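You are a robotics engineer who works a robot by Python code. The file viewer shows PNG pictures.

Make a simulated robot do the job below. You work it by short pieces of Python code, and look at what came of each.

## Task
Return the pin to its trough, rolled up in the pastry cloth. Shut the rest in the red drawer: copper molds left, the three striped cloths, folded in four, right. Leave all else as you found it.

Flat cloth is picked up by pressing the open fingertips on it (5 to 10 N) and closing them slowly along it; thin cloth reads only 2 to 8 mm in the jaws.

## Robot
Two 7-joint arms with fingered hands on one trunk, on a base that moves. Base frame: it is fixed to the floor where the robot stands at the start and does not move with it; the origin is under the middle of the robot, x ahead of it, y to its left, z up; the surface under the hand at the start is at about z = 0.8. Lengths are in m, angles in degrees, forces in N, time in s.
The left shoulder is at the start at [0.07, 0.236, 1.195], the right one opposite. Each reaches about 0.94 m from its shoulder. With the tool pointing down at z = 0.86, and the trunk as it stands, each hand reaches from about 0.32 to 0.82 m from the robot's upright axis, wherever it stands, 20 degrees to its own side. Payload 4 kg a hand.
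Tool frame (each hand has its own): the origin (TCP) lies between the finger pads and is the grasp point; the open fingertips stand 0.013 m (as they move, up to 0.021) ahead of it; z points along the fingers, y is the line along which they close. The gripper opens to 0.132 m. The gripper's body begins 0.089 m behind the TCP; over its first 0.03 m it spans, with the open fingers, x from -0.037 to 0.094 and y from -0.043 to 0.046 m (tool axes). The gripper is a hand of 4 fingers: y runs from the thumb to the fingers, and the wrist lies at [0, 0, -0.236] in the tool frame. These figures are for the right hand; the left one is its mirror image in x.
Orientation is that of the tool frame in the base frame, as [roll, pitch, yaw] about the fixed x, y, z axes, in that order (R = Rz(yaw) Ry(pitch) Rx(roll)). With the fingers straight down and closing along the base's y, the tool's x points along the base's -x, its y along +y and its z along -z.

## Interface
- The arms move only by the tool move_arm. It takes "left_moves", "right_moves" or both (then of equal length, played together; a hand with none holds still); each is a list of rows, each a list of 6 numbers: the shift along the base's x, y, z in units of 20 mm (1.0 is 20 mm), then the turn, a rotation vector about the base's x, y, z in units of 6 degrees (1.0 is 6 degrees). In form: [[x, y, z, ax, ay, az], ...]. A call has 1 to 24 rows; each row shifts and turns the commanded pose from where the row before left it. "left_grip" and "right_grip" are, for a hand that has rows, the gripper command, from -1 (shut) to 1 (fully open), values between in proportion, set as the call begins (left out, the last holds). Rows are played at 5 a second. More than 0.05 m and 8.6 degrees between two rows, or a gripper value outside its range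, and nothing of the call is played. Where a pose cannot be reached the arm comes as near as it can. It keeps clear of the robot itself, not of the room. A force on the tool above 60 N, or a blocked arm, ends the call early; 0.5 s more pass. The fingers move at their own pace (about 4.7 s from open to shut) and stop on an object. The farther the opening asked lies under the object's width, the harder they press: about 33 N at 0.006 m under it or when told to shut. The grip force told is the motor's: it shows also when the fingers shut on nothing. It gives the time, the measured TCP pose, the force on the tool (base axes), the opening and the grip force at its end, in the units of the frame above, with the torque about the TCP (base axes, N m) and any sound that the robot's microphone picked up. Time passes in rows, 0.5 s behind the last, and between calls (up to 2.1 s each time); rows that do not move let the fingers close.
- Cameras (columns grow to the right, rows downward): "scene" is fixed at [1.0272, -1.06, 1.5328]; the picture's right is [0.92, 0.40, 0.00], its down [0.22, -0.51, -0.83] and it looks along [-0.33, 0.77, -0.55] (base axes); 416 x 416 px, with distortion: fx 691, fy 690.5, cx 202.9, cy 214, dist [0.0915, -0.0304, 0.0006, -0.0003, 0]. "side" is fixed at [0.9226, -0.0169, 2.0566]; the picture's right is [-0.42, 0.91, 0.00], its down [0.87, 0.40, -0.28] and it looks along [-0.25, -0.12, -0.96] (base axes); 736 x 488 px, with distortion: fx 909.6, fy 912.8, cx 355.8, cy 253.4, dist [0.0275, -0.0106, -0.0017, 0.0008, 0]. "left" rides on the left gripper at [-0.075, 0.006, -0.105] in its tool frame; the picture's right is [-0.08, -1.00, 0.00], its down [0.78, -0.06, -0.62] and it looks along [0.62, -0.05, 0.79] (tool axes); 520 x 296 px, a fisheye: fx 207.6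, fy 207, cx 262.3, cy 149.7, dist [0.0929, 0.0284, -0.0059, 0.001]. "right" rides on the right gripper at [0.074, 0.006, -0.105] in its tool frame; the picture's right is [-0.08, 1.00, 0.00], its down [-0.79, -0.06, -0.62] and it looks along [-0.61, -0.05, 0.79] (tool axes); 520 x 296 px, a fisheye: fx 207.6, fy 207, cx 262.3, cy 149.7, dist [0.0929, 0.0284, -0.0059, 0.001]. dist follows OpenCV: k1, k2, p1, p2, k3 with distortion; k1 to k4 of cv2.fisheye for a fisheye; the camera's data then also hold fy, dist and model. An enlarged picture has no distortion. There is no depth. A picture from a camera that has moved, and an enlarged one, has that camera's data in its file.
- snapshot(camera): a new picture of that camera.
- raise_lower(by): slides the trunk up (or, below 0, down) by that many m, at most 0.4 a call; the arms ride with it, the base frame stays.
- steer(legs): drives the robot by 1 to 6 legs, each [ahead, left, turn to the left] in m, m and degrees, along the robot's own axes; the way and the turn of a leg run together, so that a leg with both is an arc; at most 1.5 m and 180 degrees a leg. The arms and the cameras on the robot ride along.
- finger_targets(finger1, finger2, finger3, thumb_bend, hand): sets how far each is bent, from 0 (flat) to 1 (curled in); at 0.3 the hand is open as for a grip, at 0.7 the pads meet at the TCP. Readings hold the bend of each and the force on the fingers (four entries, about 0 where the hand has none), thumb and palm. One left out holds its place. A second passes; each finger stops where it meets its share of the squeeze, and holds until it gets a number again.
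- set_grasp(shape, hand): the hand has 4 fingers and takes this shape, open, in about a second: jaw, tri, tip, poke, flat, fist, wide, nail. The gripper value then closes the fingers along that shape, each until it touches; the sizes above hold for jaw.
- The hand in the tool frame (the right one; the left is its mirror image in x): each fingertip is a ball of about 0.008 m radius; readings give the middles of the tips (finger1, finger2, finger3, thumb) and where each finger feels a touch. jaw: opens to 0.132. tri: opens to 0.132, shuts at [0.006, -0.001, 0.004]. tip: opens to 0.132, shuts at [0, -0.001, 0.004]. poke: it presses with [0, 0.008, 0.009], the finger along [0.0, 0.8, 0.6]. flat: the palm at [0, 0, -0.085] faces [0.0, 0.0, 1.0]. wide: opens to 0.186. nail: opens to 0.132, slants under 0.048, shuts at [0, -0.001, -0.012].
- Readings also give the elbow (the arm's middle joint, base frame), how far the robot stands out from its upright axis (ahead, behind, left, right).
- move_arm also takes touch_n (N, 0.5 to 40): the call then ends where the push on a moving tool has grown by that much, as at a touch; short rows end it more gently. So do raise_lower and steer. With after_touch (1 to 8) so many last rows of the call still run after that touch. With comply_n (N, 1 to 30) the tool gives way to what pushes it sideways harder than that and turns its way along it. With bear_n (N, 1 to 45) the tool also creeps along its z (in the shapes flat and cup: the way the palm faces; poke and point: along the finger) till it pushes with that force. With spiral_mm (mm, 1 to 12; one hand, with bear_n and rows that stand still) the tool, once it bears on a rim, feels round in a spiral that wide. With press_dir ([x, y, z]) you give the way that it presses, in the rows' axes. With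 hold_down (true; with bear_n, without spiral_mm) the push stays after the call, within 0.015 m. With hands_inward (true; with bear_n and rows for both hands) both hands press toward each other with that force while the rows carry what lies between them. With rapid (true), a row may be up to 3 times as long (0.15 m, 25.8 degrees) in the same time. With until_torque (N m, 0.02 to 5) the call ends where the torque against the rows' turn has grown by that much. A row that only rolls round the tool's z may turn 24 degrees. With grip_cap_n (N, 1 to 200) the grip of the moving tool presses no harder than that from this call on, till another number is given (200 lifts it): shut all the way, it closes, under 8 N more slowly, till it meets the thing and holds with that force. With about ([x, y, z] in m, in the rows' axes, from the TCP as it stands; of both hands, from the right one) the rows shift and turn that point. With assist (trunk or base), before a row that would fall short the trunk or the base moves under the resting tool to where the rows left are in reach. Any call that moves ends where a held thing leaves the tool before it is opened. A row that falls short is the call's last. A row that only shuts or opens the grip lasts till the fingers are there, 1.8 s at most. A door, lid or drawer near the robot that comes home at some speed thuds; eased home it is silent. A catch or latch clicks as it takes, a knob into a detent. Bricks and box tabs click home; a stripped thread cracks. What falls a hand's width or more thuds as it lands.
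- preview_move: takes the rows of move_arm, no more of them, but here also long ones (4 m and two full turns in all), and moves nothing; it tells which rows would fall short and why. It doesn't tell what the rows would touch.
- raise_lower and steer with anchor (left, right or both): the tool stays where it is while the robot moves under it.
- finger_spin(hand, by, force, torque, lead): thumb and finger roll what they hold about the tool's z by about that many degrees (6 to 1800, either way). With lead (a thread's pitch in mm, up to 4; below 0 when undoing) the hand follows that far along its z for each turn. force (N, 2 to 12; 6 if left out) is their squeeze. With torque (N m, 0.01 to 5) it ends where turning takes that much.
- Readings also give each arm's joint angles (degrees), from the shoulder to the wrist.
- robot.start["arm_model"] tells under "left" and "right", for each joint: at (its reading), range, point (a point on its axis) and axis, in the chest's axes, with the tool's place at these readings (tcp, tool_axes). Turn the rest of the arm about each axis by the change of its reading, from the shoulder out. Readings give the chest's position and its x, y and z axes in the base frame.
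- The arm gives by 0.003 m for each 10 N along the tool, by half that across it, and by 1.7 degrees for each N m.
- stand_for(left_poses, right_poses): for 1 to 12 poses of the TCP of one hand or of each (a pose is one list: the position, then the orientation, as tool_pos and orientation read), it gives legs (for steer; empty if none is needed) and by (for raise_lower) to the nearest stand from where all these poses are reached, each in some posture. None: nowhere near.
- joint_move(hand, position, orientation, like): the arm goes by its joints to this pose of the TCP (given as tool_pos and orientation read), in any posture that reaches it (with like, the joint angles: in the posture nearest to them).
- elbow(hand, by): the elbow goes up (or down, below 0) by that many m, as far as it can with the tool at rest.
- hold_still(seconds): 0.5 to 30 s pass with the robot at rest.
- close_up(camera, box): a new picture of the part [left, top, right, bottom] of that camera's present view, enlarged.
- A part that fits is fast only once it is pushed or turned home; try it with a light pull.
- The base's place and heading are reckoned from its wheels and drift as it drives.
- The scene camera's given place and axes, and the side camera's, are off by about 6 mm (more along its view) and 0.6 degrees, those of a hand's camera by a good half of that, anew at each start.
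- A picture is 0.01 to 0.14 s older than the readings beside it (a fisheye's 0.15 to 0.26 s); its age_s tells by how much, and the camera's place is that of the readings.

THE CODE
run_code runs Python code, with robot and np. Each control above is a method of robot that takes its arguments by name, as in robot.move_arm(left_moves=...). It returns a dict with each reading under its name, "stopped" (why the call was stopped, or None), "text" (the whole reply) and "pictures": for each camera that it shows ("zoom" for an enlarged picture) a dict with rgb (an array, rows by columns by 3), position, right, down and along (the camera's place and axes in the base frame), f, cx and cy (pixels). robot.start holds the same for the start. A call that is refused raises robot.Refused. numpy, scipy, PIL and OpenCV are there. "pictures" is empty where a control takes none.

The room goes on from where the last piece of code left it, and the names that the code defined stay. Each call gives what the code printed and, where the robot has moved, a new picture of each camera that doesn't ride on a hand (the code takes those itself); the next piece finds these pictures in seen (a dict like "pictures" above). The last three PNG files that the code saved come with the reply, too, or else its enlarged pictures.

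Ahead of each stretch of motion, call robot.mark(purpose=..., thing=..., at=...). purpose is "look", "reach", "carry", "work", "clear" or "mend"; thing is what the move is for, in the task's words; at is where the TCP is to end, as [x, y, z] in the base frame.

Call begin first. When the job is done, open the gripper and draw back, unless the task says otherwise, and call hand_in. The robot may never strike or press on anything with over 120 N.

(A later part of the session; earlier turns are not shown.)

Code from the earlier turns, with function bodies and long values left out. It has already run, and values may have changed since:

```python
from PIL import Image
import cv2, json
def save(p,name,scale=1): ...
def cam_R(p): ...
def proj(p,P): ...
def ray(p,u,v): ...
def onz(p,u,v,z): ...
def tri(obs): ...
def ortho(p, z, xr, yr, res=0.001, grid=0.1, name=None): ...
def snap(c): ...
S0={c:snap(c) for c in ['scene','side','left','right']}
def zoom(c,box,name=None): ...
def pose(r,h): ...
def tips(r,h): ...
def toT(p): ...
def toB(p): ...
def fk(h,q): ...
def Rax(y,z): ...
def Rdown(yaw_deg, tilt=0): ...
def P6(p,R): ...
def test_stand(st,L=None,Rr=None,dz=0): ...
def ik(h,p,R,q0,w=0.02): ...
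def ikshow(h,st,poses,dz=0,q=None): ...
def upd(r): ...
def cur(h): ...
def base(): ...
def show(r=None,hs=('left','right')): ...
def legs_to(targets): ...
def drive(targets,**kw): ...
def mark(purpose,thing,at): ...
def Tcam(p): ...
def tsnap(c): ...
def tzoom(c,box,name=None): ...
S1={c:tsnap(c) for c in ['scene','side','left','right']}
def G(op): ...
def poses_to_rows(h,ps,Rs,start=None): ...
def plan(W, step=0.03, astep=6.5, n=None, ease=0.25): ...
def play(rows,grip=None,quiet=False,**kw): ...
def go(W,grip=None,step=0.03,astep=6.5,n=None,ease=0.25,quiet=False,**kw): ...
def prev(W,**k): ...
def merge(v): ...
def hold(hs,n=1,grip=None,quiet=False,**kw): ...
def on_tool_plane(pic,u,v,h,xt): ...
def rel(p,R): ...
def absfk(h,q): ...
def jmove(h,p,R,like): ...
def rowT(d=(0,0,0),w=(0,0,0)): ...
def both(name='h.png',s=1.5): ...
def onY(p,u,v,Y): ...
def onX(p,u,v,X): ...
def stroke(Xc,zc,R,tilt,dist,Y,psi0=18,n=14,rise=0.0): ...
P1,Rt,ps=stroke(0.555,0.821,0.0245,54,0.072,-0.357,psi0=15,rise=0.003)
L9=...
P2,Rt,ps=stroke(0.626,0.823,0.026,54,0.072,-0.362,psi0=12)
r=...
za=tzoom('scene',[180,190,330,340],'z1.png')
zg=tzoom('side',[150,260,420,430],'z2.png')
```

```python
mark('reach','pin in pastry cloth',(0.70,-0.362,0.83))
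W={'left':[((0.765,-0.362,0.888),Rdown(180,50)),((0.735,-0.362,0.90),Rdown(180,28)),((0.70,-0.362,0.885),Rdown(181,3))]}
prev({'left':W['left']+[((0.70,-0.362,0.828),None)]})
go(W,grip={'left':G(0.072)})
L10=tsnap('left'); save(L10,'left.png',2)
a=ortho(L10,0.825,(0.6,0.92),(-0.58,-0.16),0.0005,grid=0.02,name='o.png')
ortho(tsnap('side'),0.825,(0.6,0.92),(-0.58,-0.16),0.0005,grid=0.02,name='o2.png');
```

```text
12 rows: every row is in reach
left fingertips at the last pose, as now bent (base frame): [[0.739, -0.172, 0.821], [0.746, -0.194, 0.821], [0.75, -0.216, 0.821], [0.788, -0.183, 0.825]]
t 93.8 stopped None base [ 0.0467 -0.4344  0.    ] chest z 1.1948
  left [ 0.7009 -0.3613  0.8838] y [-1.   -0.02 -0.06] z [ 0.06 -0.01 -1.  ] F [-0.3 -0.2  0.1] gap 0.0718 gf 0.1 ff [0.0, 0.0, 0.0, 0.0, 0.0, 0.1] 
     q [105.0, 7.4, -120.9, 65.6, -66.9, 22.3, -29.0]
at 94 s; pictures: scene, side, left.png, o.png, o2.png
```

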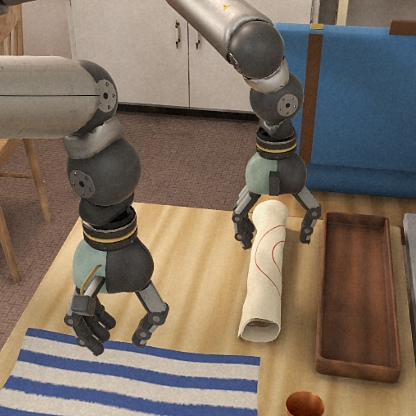

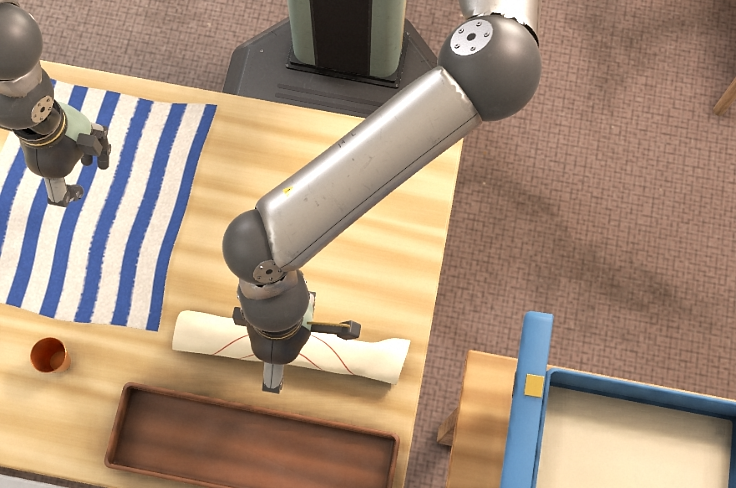

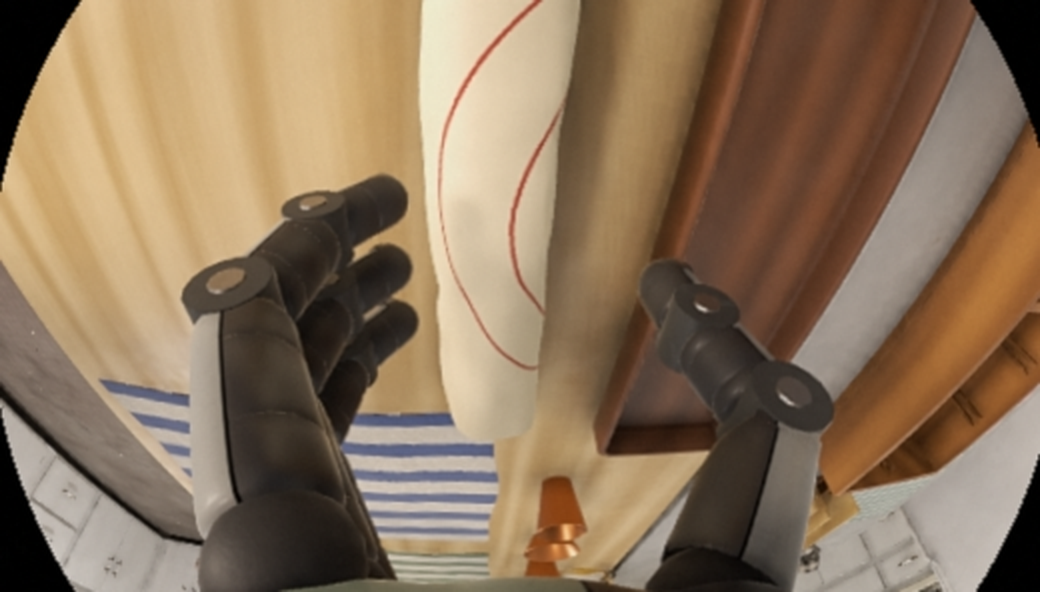

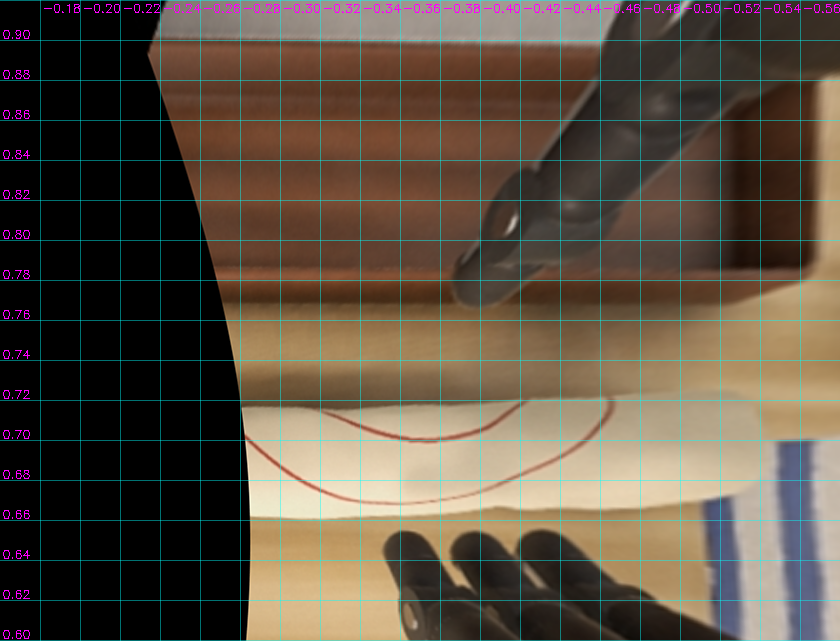

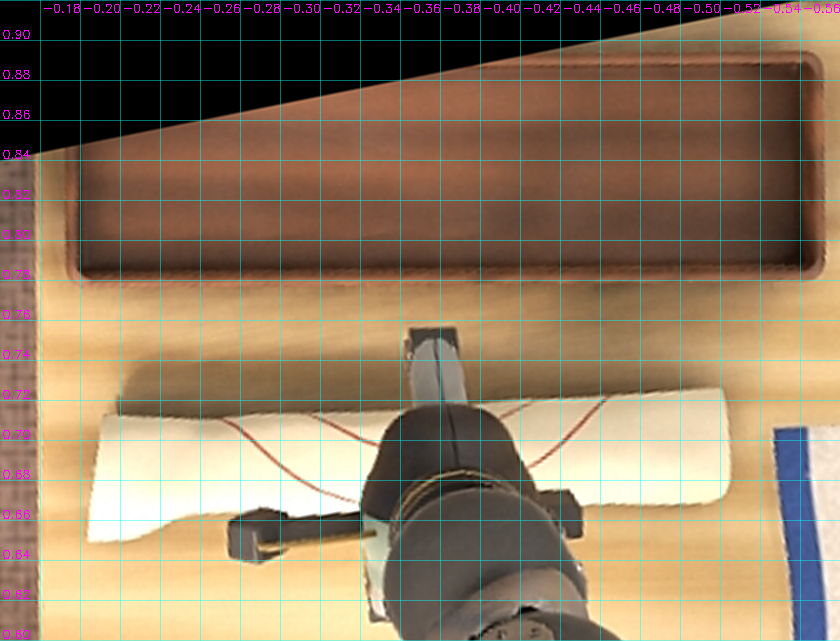

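```python
go({'left':[((0.6915,-0.362,0.86),Rdown(182,1)),((0.691,-0.362,0.8265),Rdown(182,0))]},step=0.018,quiet=True)
r=hold(['left'],2,grip={'left':G(0.025)},grip_cap_n=25)
r=hold(['left'],1,quiet=True) if r['left_gripper_force']<15 else r
print(r['left_fingertips'],r['left_finger_gap'],r['left_gripper_force'])
mark('carry','pin in pastry cloth',(0.837,-0.379,0.832))
go({'left':[((0.691,-0.362,0.85),None),((0.69,-0.362,0.885),Rdown(180.3,0))]},step=0.015)
L11=tsnap('left'); save(L11,'left.png',1.5)
za=tzoom('scene',[180,180,340,340],'z1.png')
```

```text
t 96.5 stopped None base [ 0.0467 -0.4344  0.    ] chest z 1.1948
  left [ 0.6915 -0.3616  0.827 ] y [-1.   -0.03  0.01] z [-0.01 -0.   -1.  ] F [ 0.5 -0.4  0.9] gap 0.0388 gf 25.0 ff [0.1, 0.0, 0.1, 0.0, 0.5, 0.0] 
     q [98.8, 4.7, -123.0, 59.8, -65.6, 23.5, -30.3]
  >> left_touch: [-, -, -, [0.0001, -0.0219, 0.0059]]
[[-0.0235, 0.0278, 0.0057], [0.0006, 0.0273, 0.005], [0.023, 0.0288, 0.0062], [0.0008, -0.0304, 0.0048]] 0.0388 25.0
t 98.7 stopped None base [ 0.0467 -0.4344  0.    ] chest z 1.1949
  left [ 0.69   -0.3625  0.8853] y [-1. -0.  0.] z [-0.  0. -1.] F [ 1.6 -0.2 -2.6] gap 0.0395 gf 25.1 ff [0.1, 0.2, 0.1, 0.0, 1.5, 0.0] 
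     q [105.5, 5.5, -122.7, 63.5, -68.3, 27.2, -30.7]
  >> left_touch: [-, -, -, [0.0005, -0.0216, 0.0056]]
at 100 s; pictures: scene, side, left.png, z1.png
```

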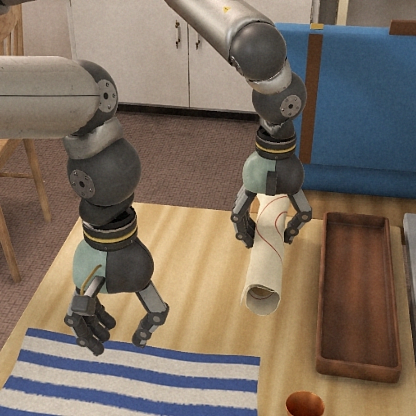

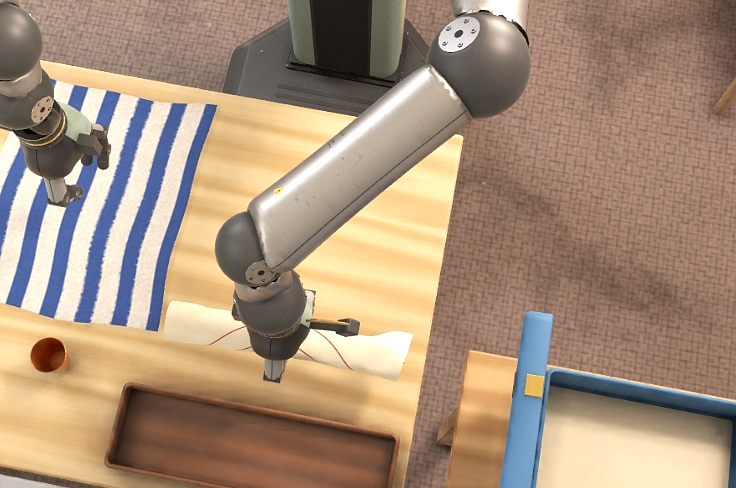

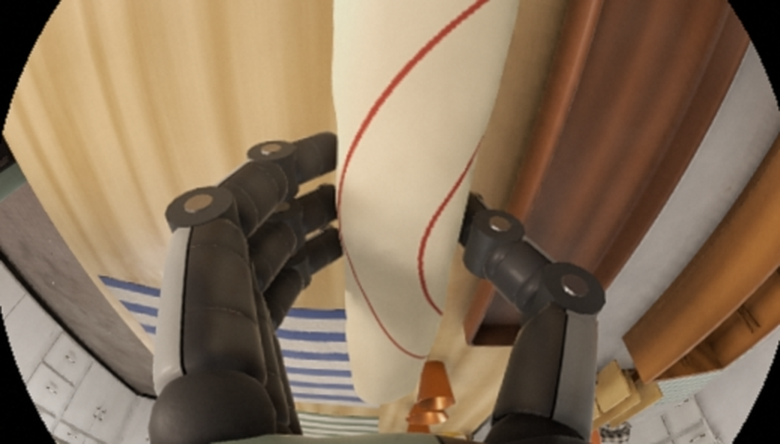

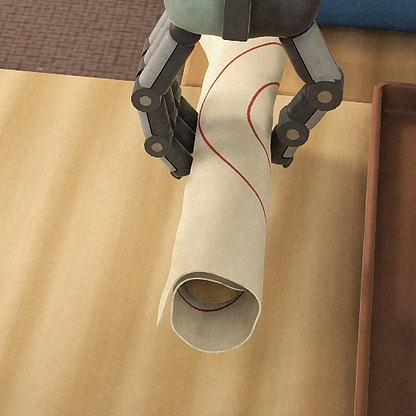

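```python
drive([(0.197,-0.52,0)])
show(hs=('left',))
go({'left':[((0.838,-0.379,0.875),Rdown(180.3,0))]},step=0.02)
L12=tsnap('left'); save(L12,'left.png',1.5)
a=ortho(L12,0.829,(0.72,0.95),(-0.6,-0.16),0.0005,grid=0.02,name='o.png')
ortho(tsnap('side'),0.87,(0.72,0.95),(-0.6,-0.16),0.0005,grid=0.02,name='o2.png');
```

```text
t 109.1 stopped None base [ 0.1967 -0.5249 -0.2   ] chest z 1.1947
  left [ 0.8419 -0.4515  0.8851] y [-1.   -0.01  0.  ] z [-0.  0. -1.] F [-0.7 -0.3 -2.6] gap 0.0395 gf 24.7 ff [0.2, 0.1, 0.1, 0.0, 1.1, 0.0] 
     q [105.5, 5.6, -122.6, 63.6, -68.3, 27.2, -30.7]
  >> left_touch: [-, -, -, [0.0, -0.0209, 0.0043]]
t 111.0 stopped None base [ 0.1966 -0.5248 -0.2   ] chest z 1.1947
  left [ 0.8383 -0.3787  0.875 ] y [-1. -0.  0.] z [-0.  0. -1.] F [ 2.1 -0.4 -2.2] gap 0.0395 gf 24.7 ff [0.1, 0.0, 0.2, 0.0, 1.0, 0.0] 
     q [106.0, 15.4, -123.7, 70.5, -67.0, 24.1, -34.2]
  >> left_touch: [-, -, -, [0.0008, -0.0209, 0.0044]]
at 112 s; pictures: scene, side, left.png, o.png, o2.png
```

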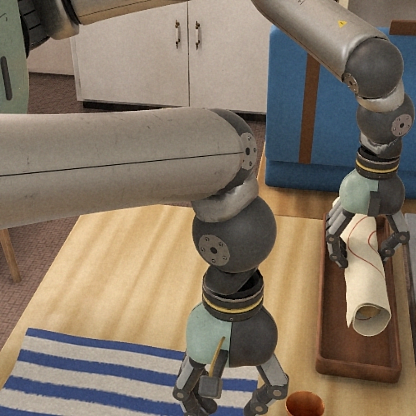

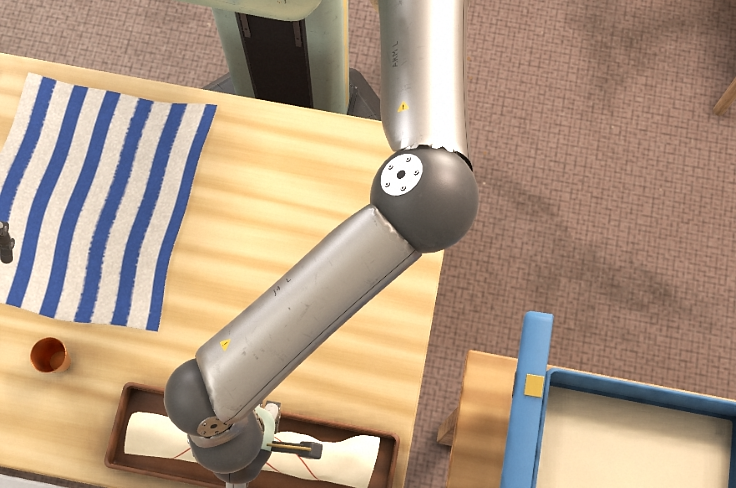

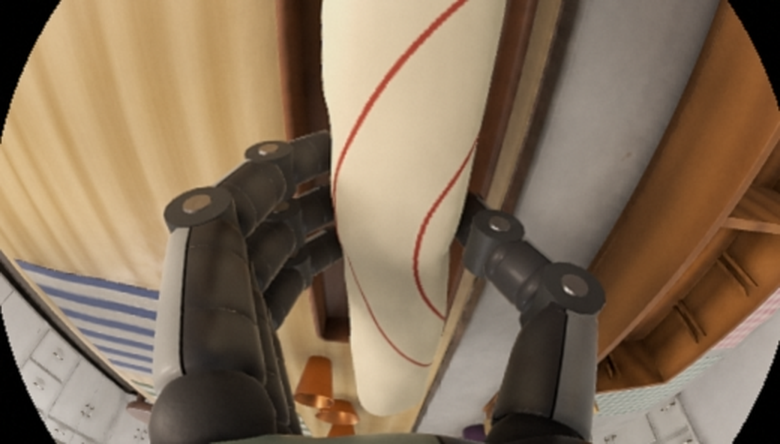

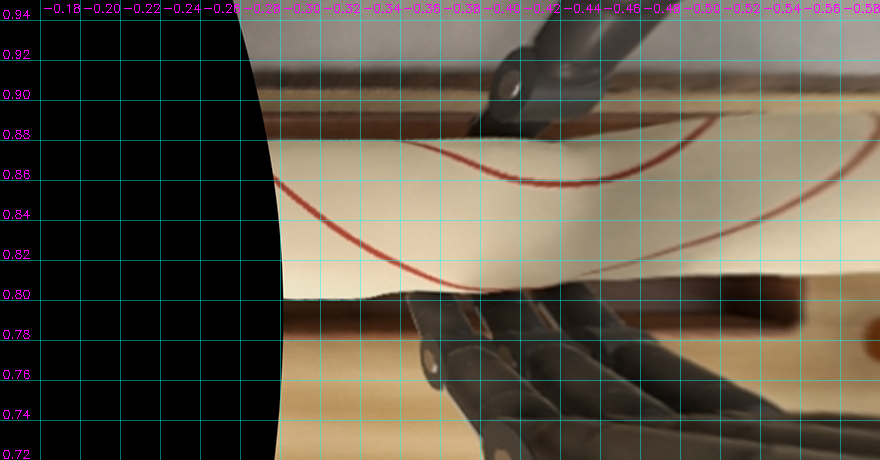

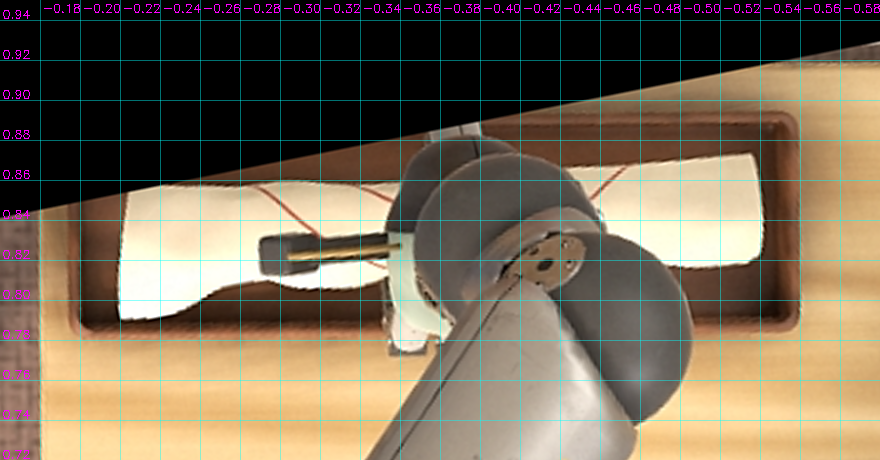

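```python
go({'left':[((0.8385,-0.380,0.845),Rdown(177.8,0))]},step=0.012,quiet=True)
r=go({'left':[((0.838,-0.380,0.826),None)]},step=0.003,touch_n=3,ease=0)
za=tzoom('scene',[290,190,416,400],'z1.png')
```

```text
t 118.4 stopped stopped in row 7 (left hand): the force on the tool changed by as much as was asked; the commanded pose now lies on the row's line, as far along as the tool got base [ 0.1966 -0.5248 -0.2   ] chest z 1.1946
  left [ 0.8386 -0.3791  0.8287] y [-1.    0.04 -0.01] z [ 0.01 -0.   -1.  ] F [-1.4  0.  -1. ] gap 0.0395 gf 25.2 ff [0.2, 0.2, 0.1, 0.0, 1.3, 0.1] 
     q [101.5, 15.0, -124.7, 69.3, -63.2, 20.7, -35.9]
  >> left_touch: [-, -, -, [0.0005, -0.0219, 0.0037]]
at 119 s; pictures: scene, side, z1.png
```

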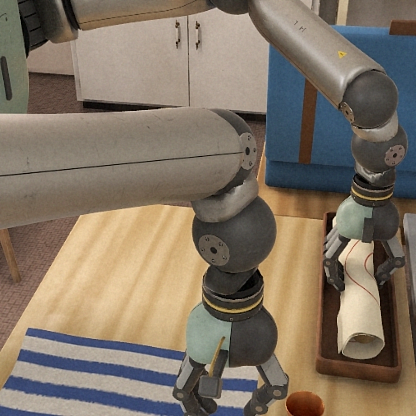

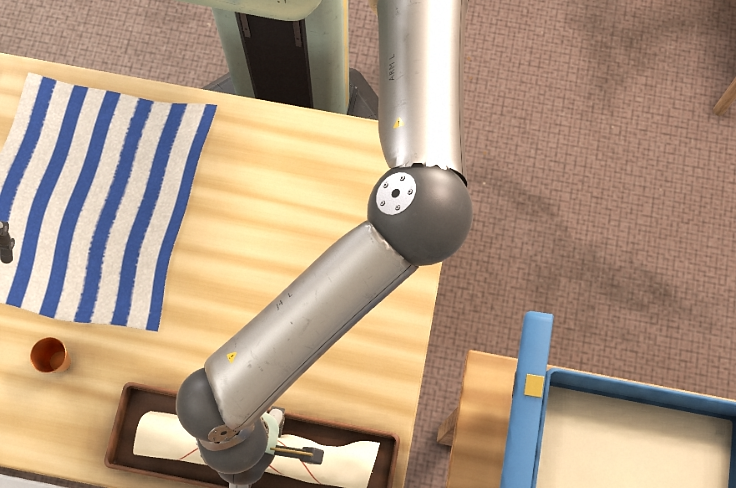

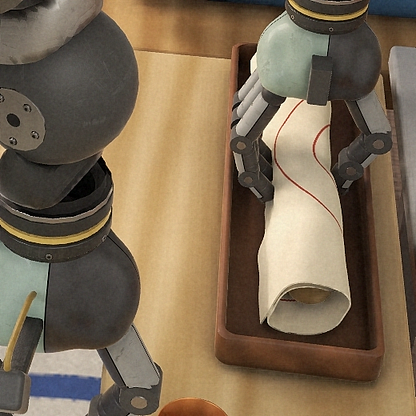

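```python
mark('clear','pin in pastry cloth',(0.72,-0.46,0.92))
hold(['left'],1,grip={'left':G(0.054)},quiet=True,grip_cap_n=200)
go({'left':[((0.838,-0.380,0.848),None)]},grip={'left':G(0.06)},step=0.008,quiet=True)
go({'left':[((0.83,-0.385,0.895),None),((0.70,-0.47,0.925),Rdown(180,0))]},step=0.03)
za=tzoom('scene',[290,190,416,400],'z1.png')
zg=tzoom('side',[90,340,430,488],'z2.png')
L13,R13=both(s=1.5)
```

```text
t 124.0 stopped None base [ 0.1966 -0.5248 -0.2   ] chest z 1.1941
  left [ 0.7002 -0.4696  0.9248] y [-1.  0. -0.] z [ 0.  0. -1.] F [-0.1  0.   0.5] gap 0.0597 gf 0.0 ff [0.0, 0.1, 0.1, 0.0, 0.0, 0.1] 
     q [114.2, 17.1, -113.8, 102.8, -69.2, 18.6, -5.6]
at 124 s; pictures: scene, side, z1.png, z2.png, h.png
```

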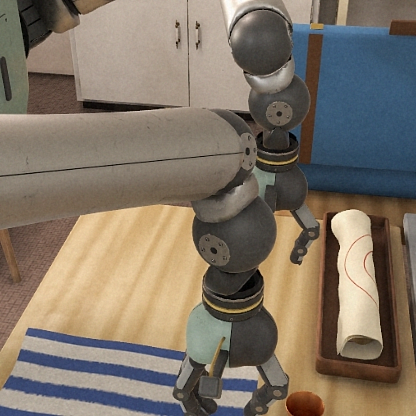

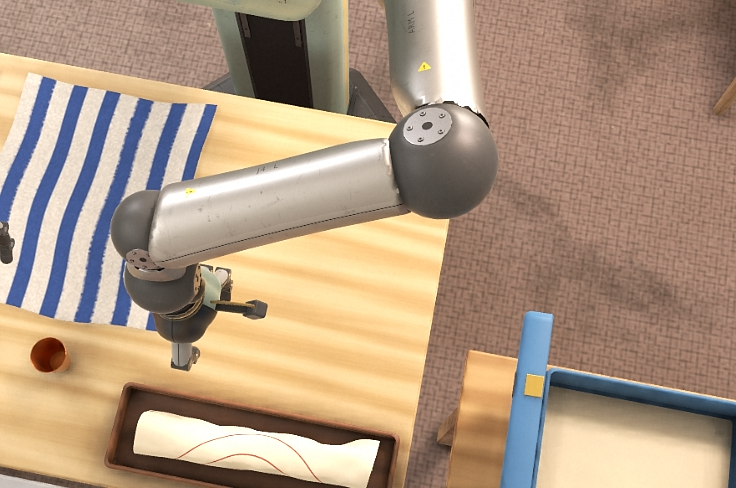

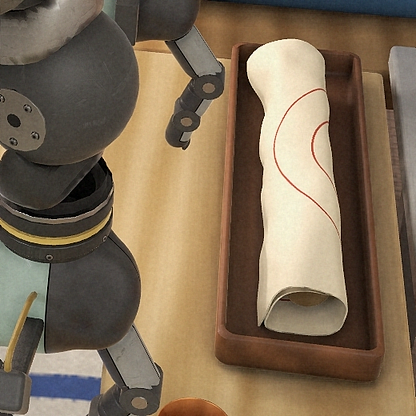

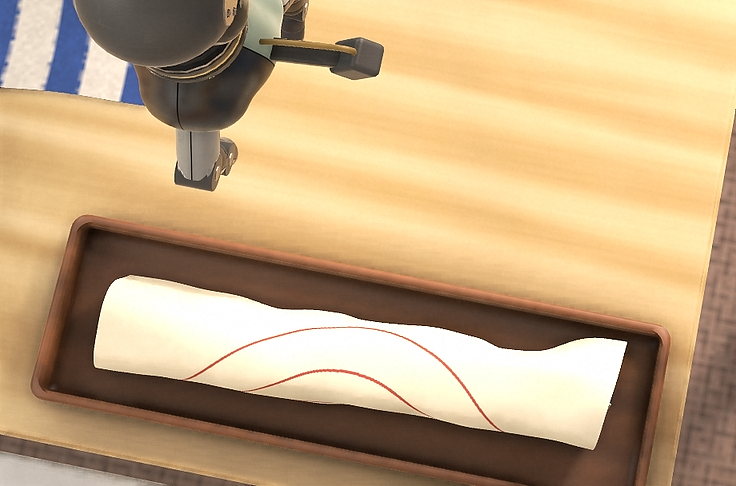

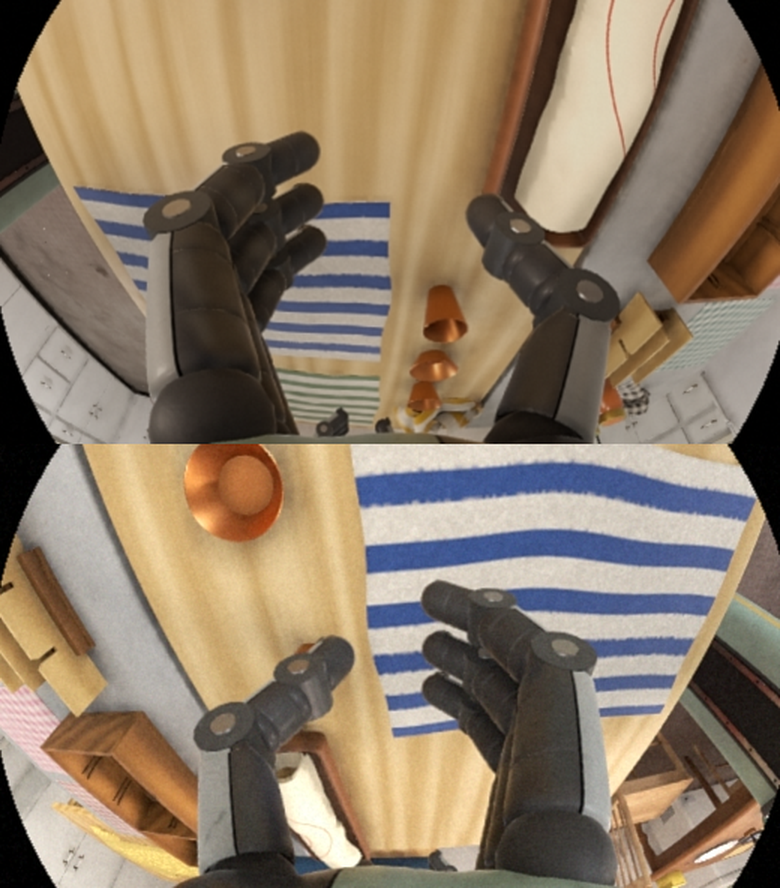

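```python
LC0=Tcam(S0['left']); RC0=Tcam(S0['right'])
for uv in [(400,285),(450,372),(645,350),(613,447),(640,448),(157,372),(810,487)]:
    print(uv,onz(LC0,uv[0]/2,uv[1]/2,0))
ortho(LC0,0.0,(-1.8,0.8),(-2.0,1.0),0.004,grid=0.25,name='o.png')
ortho(S1['left'],0.0,(-1.8,0.8),(-2.4,0.6),0.004,grid=0.25,name='o2.png')
# the right side, unrolled on a plane parallel to the wall
def wallview(p,Y,xr,zr,res=0.003):
    xs=np.arange(xr[1],xr[0],-res); zs=np.arange(zr[1],zr[0],-res); Z,X=np.meshgrid(zs,xs,indexing='ij')
    uv=proj(p,np.stack([X,np.full_like(X,Y),Z],-1)).astype(np.float32); im=cv2.remap(p['rgb'],uv[...,0],uv[...,1],cv2.INTER_CUBIC).copy()
    for x in np.arange(np.ceil(xr[0]/.25)*.25,xr[1],.25): j=int((xr[1]-x)/res); cv2.line(im,(j,0),(j,im.shape[0]),(0,255,255),1); cv2.putText(im,'%.2f'%x,(j+2,12),0,0.4,(255,0,255),1)
    for z in np.arange(np.ceil(zr[0]/.25)*.25,zr[1],.25): i=int((zr[1]-z)/res); cv2.line(im,(0,i),(im.shape[1],i),(0,255,255),1); cv2.putText(im,'%.2f'%z,(2,i-2),0,0.4,(255,0,255),1)
    return im
Image.fromarray(np.vstack([np.hstack([wallview(p,-1.35,(-0.4,1.6),(0,1.7),0.004) for p in pp]) for pp in ((RC0,S1['right']),(L9,L10))])).save('w.png')
```

```text
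(400, 285) [-0.2149  0.4637  0.    ]
(450, 372) [-0.6415  0.4142  0.    ]
(645, 350) [-0.6386 -0.3254  0.    ]
(613, 447) [-1.2822 -0.1974  0.    ]
(640, 448) [-1.3212 -0.3287  0.    ]
(157, 372) [-0.5014  1.9157  0.    ]
(810, 487) [-2.1643 -1.5174  0.    ]
at 124 s; pictures: o.png, o2.png, w.png
```

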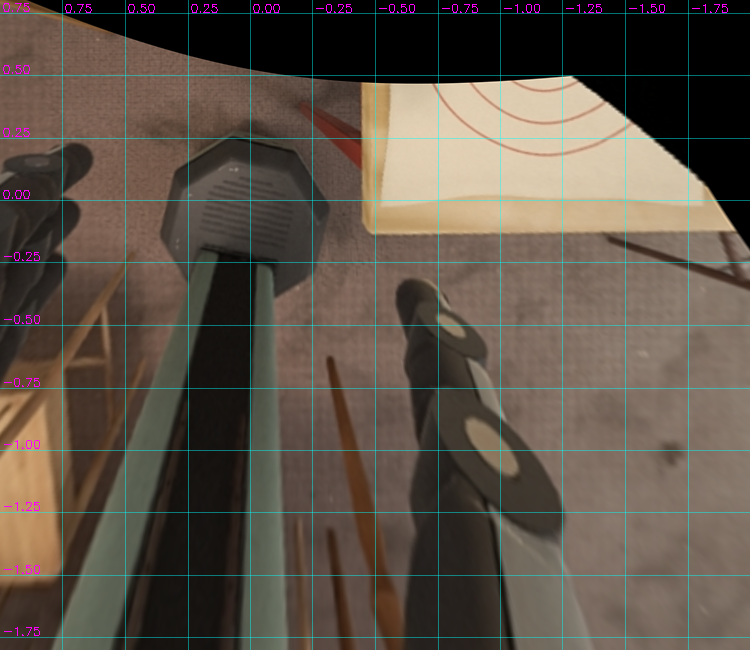

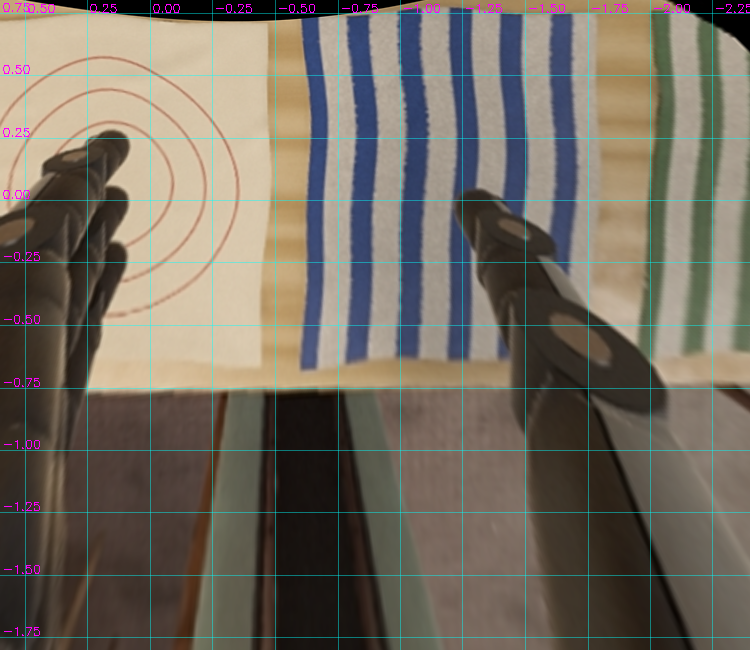

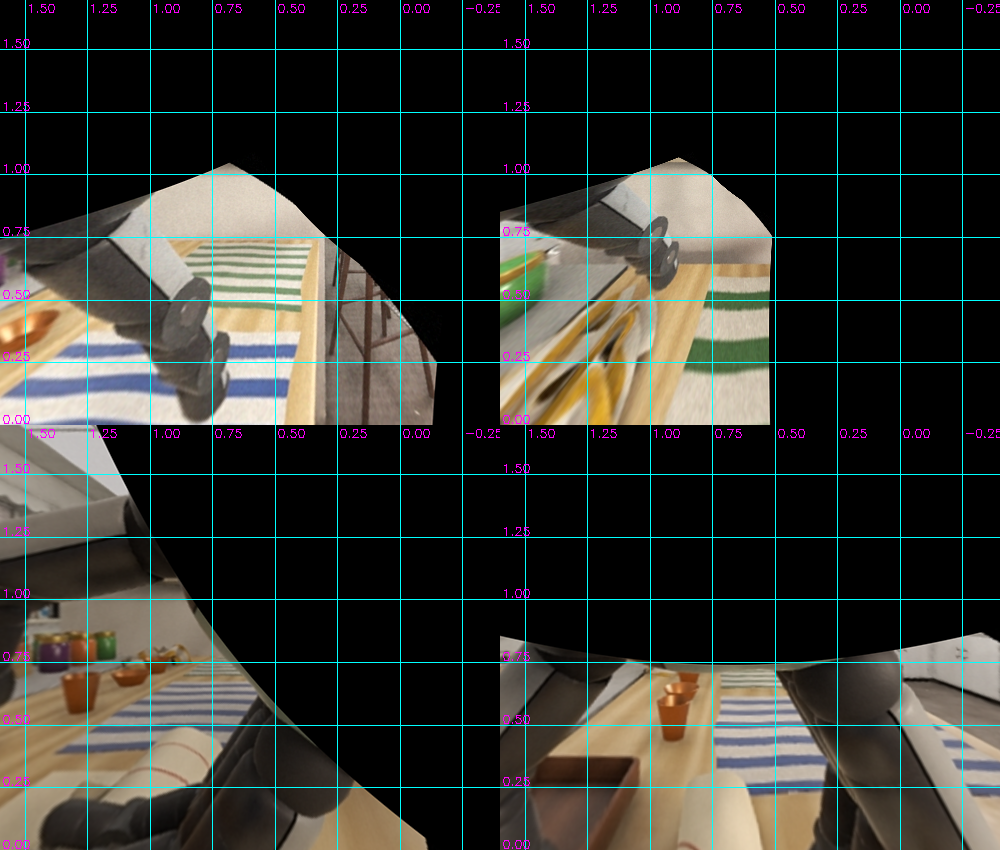

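```python
mark('reach','red drawer',(0.305,-0.693,0.72))
drive([(-0.38,-0.84,0)])
show()
L14,R14=both(s=2)
```

```text
t 127.8 stopped None base [-0.3708 -0.8564  0.5   ] chest z 1.1943
  left [ 0.1318 -0.7894  0.9244] y [-1.   -0.01  0.  ] z [-0.  0. -1.] F [0. 0. 0.] gap 0.0597 gf 0.1 ff [0.1, 0.0, 0.1, 0.0, 0.0, 0.0] 
     q [114.1, 17.1, -113.8, 102.7, -69.2, 18.7, -5.7]
  right [ 0.118  -1.0791  0.9291] y [-1.   -0.01  0.  ] z [-0. -0. -1.] F [ 0.   0.1 -0.3] gap 0.0274 gf 0.1 ff [0.1, 0.0, 0.0, 0.1, 0.0, 0.0] 
     q [122.4, 41.5, -124.4, 114.8, -69.6, 16.6, -20.9]
at 128 s; pictures: scene, side, h.png
```

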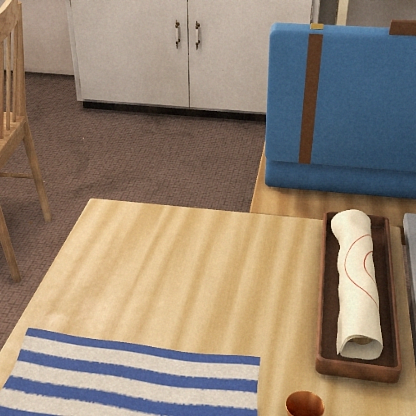

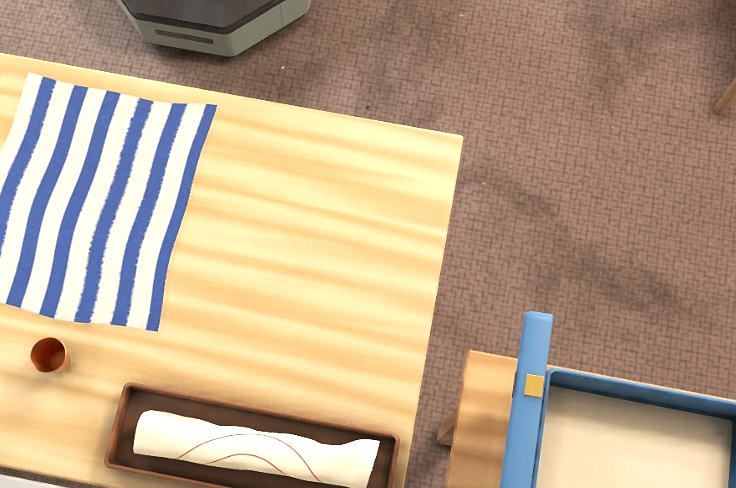

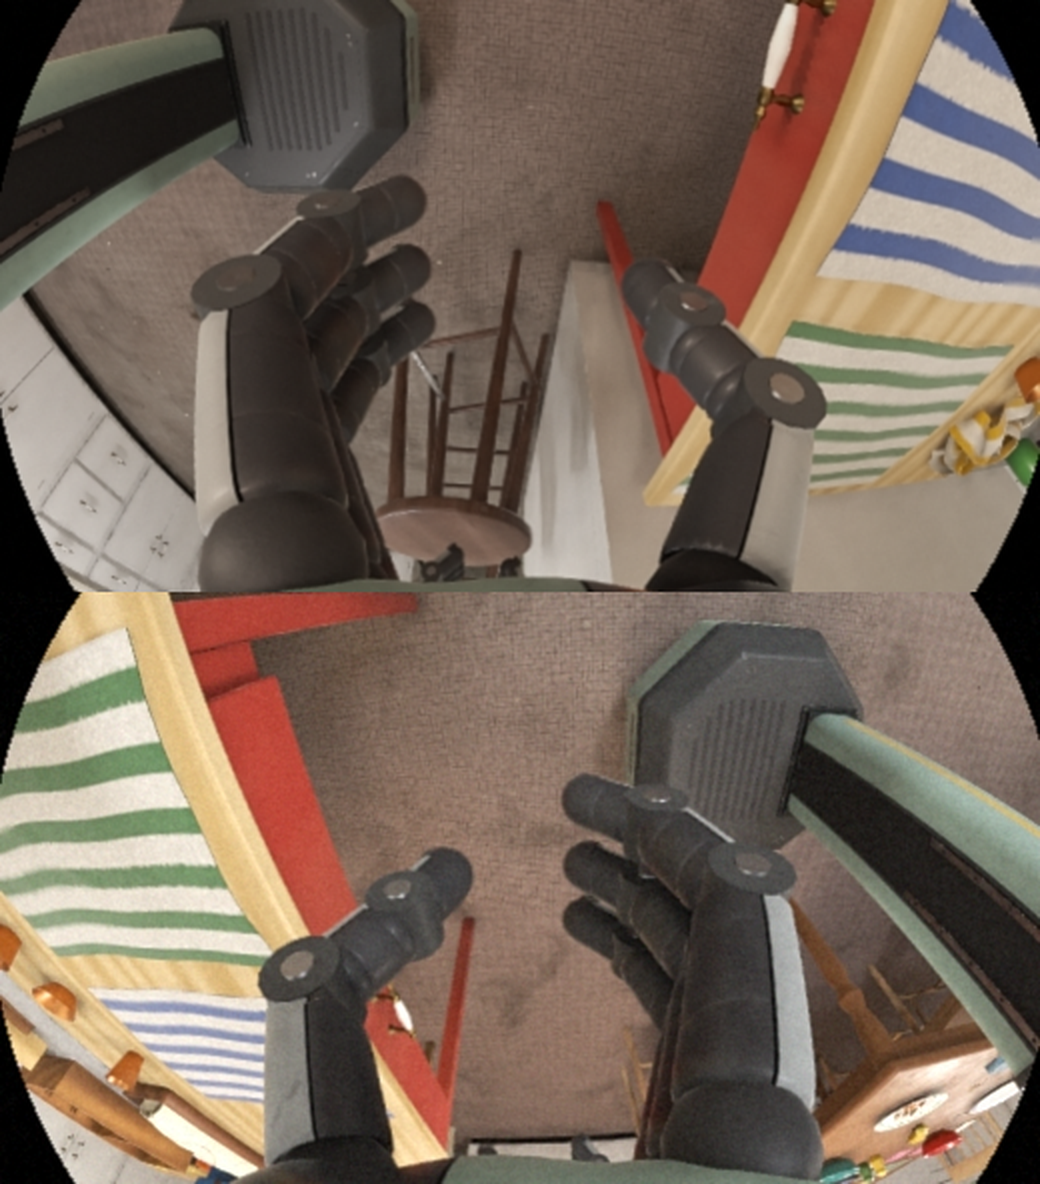

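```python
za=tzoom('left',[345,0,455,90],'z1.png')
zb=tzoom('right',[165,170,245,250],'z2.png')
def frontview(p,X,yr,zr,res=0.001,g=0.05):
    ys=np.arange(yr[1],yr[0],-res); zs=np.arange(zr[1],zr[0],-res); Z,Y=np.meshgrid(zs,ys,indexing='ij')
    uv=proj(p,np.stack([np.full_like(Y,X),Y,Z],-1)).astype(np.float32); im=cv2.remap(p['rgb'],uv[...,0],uv[...,1],cv2.INTER_CUBIC).copy(); ov=im.copy()
    for y in np.arange(np.ceil(yr[0]/g)*g,yr[1],g): j=int((yr[1]-y)/res); cv2.line(ov,(j,0),(j,im.shape[0]),(0,255,255),1); cv2.putText(ov,'%.2f'%y,(j+2,12),0,0.35,(0,0,255),1)
    for z in np.arange(np.ceil(zr[0]/g)*g,zr[1],g): i=int((zr[1]-z)/res); cv2.line(ov,(0,i),(im.shape[1],i),(0,255,255),1); cv2.putText(ov,'%.2f'%z,(2,i-2),0,0.35,(0,0,255),1)
    return cv2.addWeighted(ov,.6,im,.4,0)
Image.fromarray(np.vstack([frontview(p,0.34,(-1.25,-0.15),(0.58,0.85)) for p in (L14,R14)])).save('w.png')
print('wall foot',onz(L14,570/2,262/2,0),onz(L14,610/2,263/2,0),'leg foot',onz(L14,603/2,203/2,0),'stool',onz(L14,518/2,252/2,0))
print('edge',[onz(L14,u/2,v/2,0.799) for u,v in [(662,503),(800,262),(935,10)]],[onz(R14,u/2,(v-592)/2,0.799) for u,v in [(150,650),(260,920)]])
print('blue NR',onz(L14,817/2,277/2,0.80),'green NL',onz(L14,791/2,323/2,0.80),'green NR',onz(R14,128/2,(630-592)/2,0.80))
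```

```text
wall foot [ 0.3168 -1.3603  0.    ] [ 0.4365 -1.3522  0.    ] leg foot [ 0.378  -1.1626  0.    ] stool [ 0.1616 -1.34    0.    ]
edge [array([ 0.3508, -1.2146,  0.799 ]), array([ 0.3376, -0.8409,  0.799 ]), array([ 0.3592, -0.66  ,  0.799 ])] [array([ 0.3369, -1.1703,  0.799 ]), array([ 0.3499, -0.9558,  0.799 ])]
blue NR [ 0.3591 -0.8513  0.8   ] green NL [ 0.3593 -0.8973  0.8   ] green NR [ 0.3474 -1.1858  0.8   ]
at 128 s; pictures: z1.png, z2.png, w.png
```

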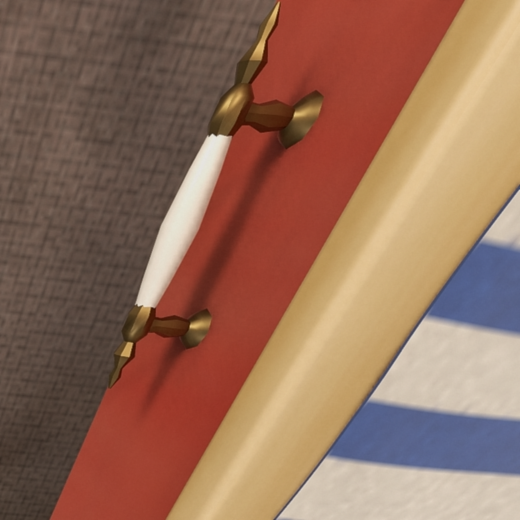

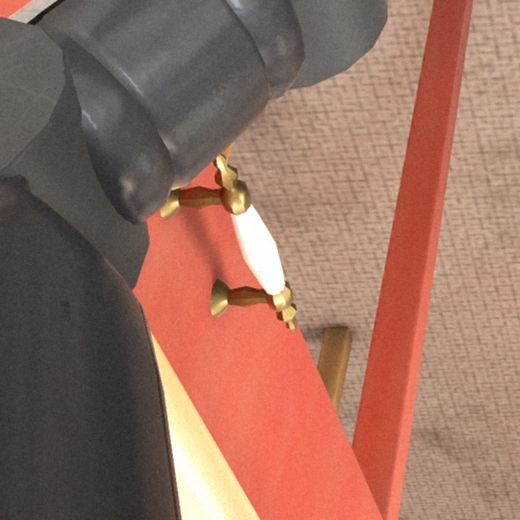

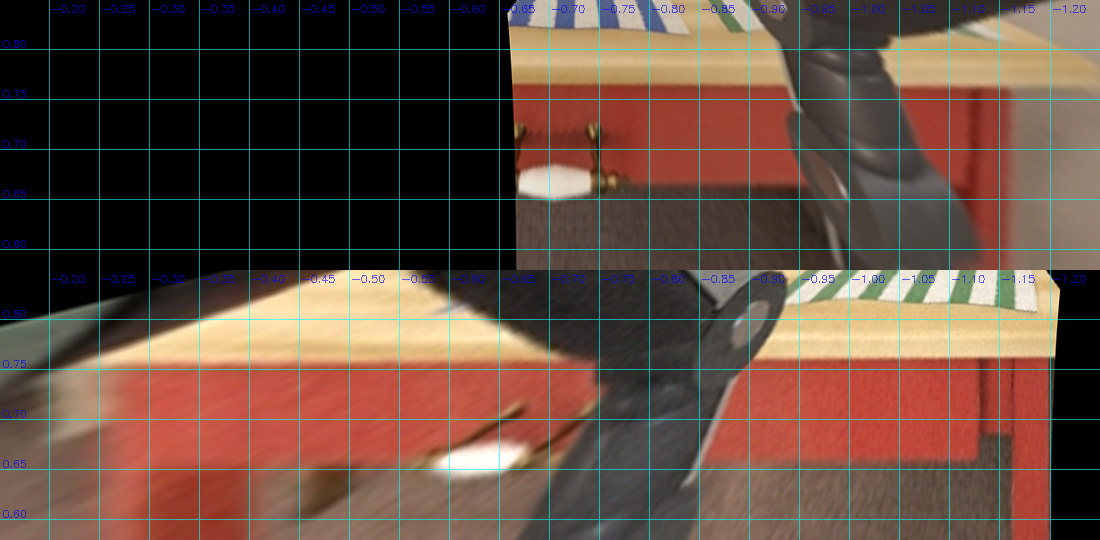

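```python
hl=tri([(za,232,110),(zb,283,297)]); hr=tri([(za,138,323),(zb,237,197)])
print(hl,hr)
print(tri([(za,306,120),(zb,216,298)]),tri([(za,201,329),(zb,168,203)]))
H=(hl[0]+hr[0])/2; print(H)
Rh=Rdown(180,62)
zt=Rh.apply([0,0,1])
prev({'left':[(H-0.06*zt,Rh),(H+0.001*zt,Rh),(H+[-0.28,0,0],Rh)]})
```

```text
(array([ 0.3081, -0.6679,  0.7172]), [0.003778258471144324, 0.003778480181857664]) (array([ 0.3091, -0.744 ,  0.7165]), [0.0031123688124541768, 0.0031125617845821725])
(array([ 0.3405, -0.668 ,  0.7165]), [0.0037177364756734643, 0.0037179899451885595]) (array([ 0.3397, -0.7436,  0.7181]), [0.00348805162273173, 0.0034882843636806216])
[ 0.3086 -0.706   0.7169]
25 rows: every row is in reach
left fingertips at the last pose, as now bent (base frame): [[0.173, -0.661, 0.681], [0.178, -0.684, 0.681], [0.183, -0.706, 0.681], [0.212, -0.676, 0.751]]
at 128 s; pictures: scene, side
```

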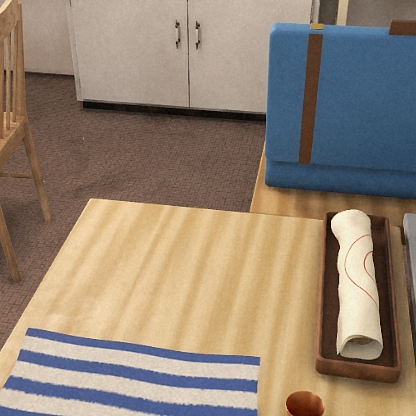

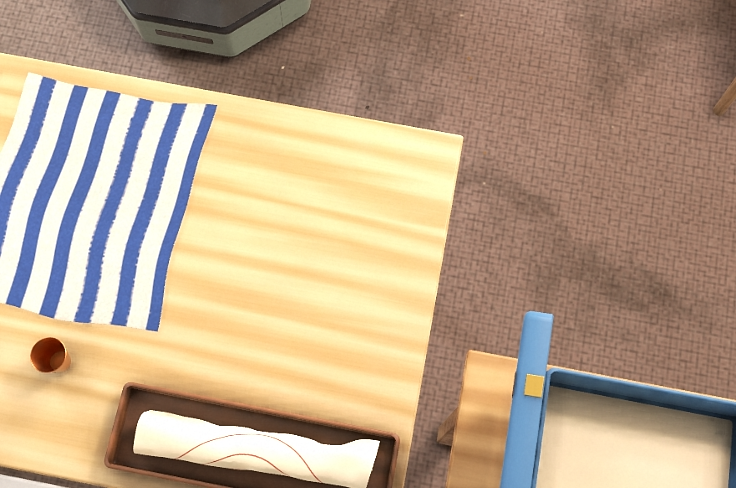

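```python
Rh=Rdown(180,72); zt=Rh.apply([0,0,1])
W={'left':[((0.20,-0.735,0.81),Rdown(180,45)),(H-0.055*zt,Rh)]}
prev({'left':W['left']+[(H-0.002*zt,Rh),(H+[-0.15,0,0],Rh),(H+[-0.30,0,0],Rh)]})
go(W,grip={'left':G(0.036)})
za=tzoom('left',[190,40,350,200],'z1.png')
zb=tzoom('right',[150,150,270,270],'z2.png')
```

```text
27 rows: every row is in reach
left fingertips at the last pose, as now bent (base frame): [[0.159, -0.665, 0.679], [0.165, -0.687, 0.679], [0.17, -0.709, 0.679], [0.186, -0.682, 0.754]]
t 131.0 stopped None base [-0.3708 -0.8565  0.5   ] chest z 1.1941
  left [ 0.2314 -0.7178  0.7657] y [-0.48  0.   -0.88] z [ 0.88 -0.   -0.48] F [ 0.2 -0.6 -0.1] gap 0.0353 gf 0.1 ff [0.1, 0.1, 0.1, 0.0, 0.1, 0.0] 
     q [91.4, 20.0, -147.1, 108.7, -2.0, -72.9, -36.4]
  >> left hand out of reach, approached as far as the arm can: row 11 (row 11: joint 3 at its end (1 is at the shoulder); short by 0.005 m and 1.0 degrees)
at 131 s; pictures: scene, side, z1.png, z2.png
```

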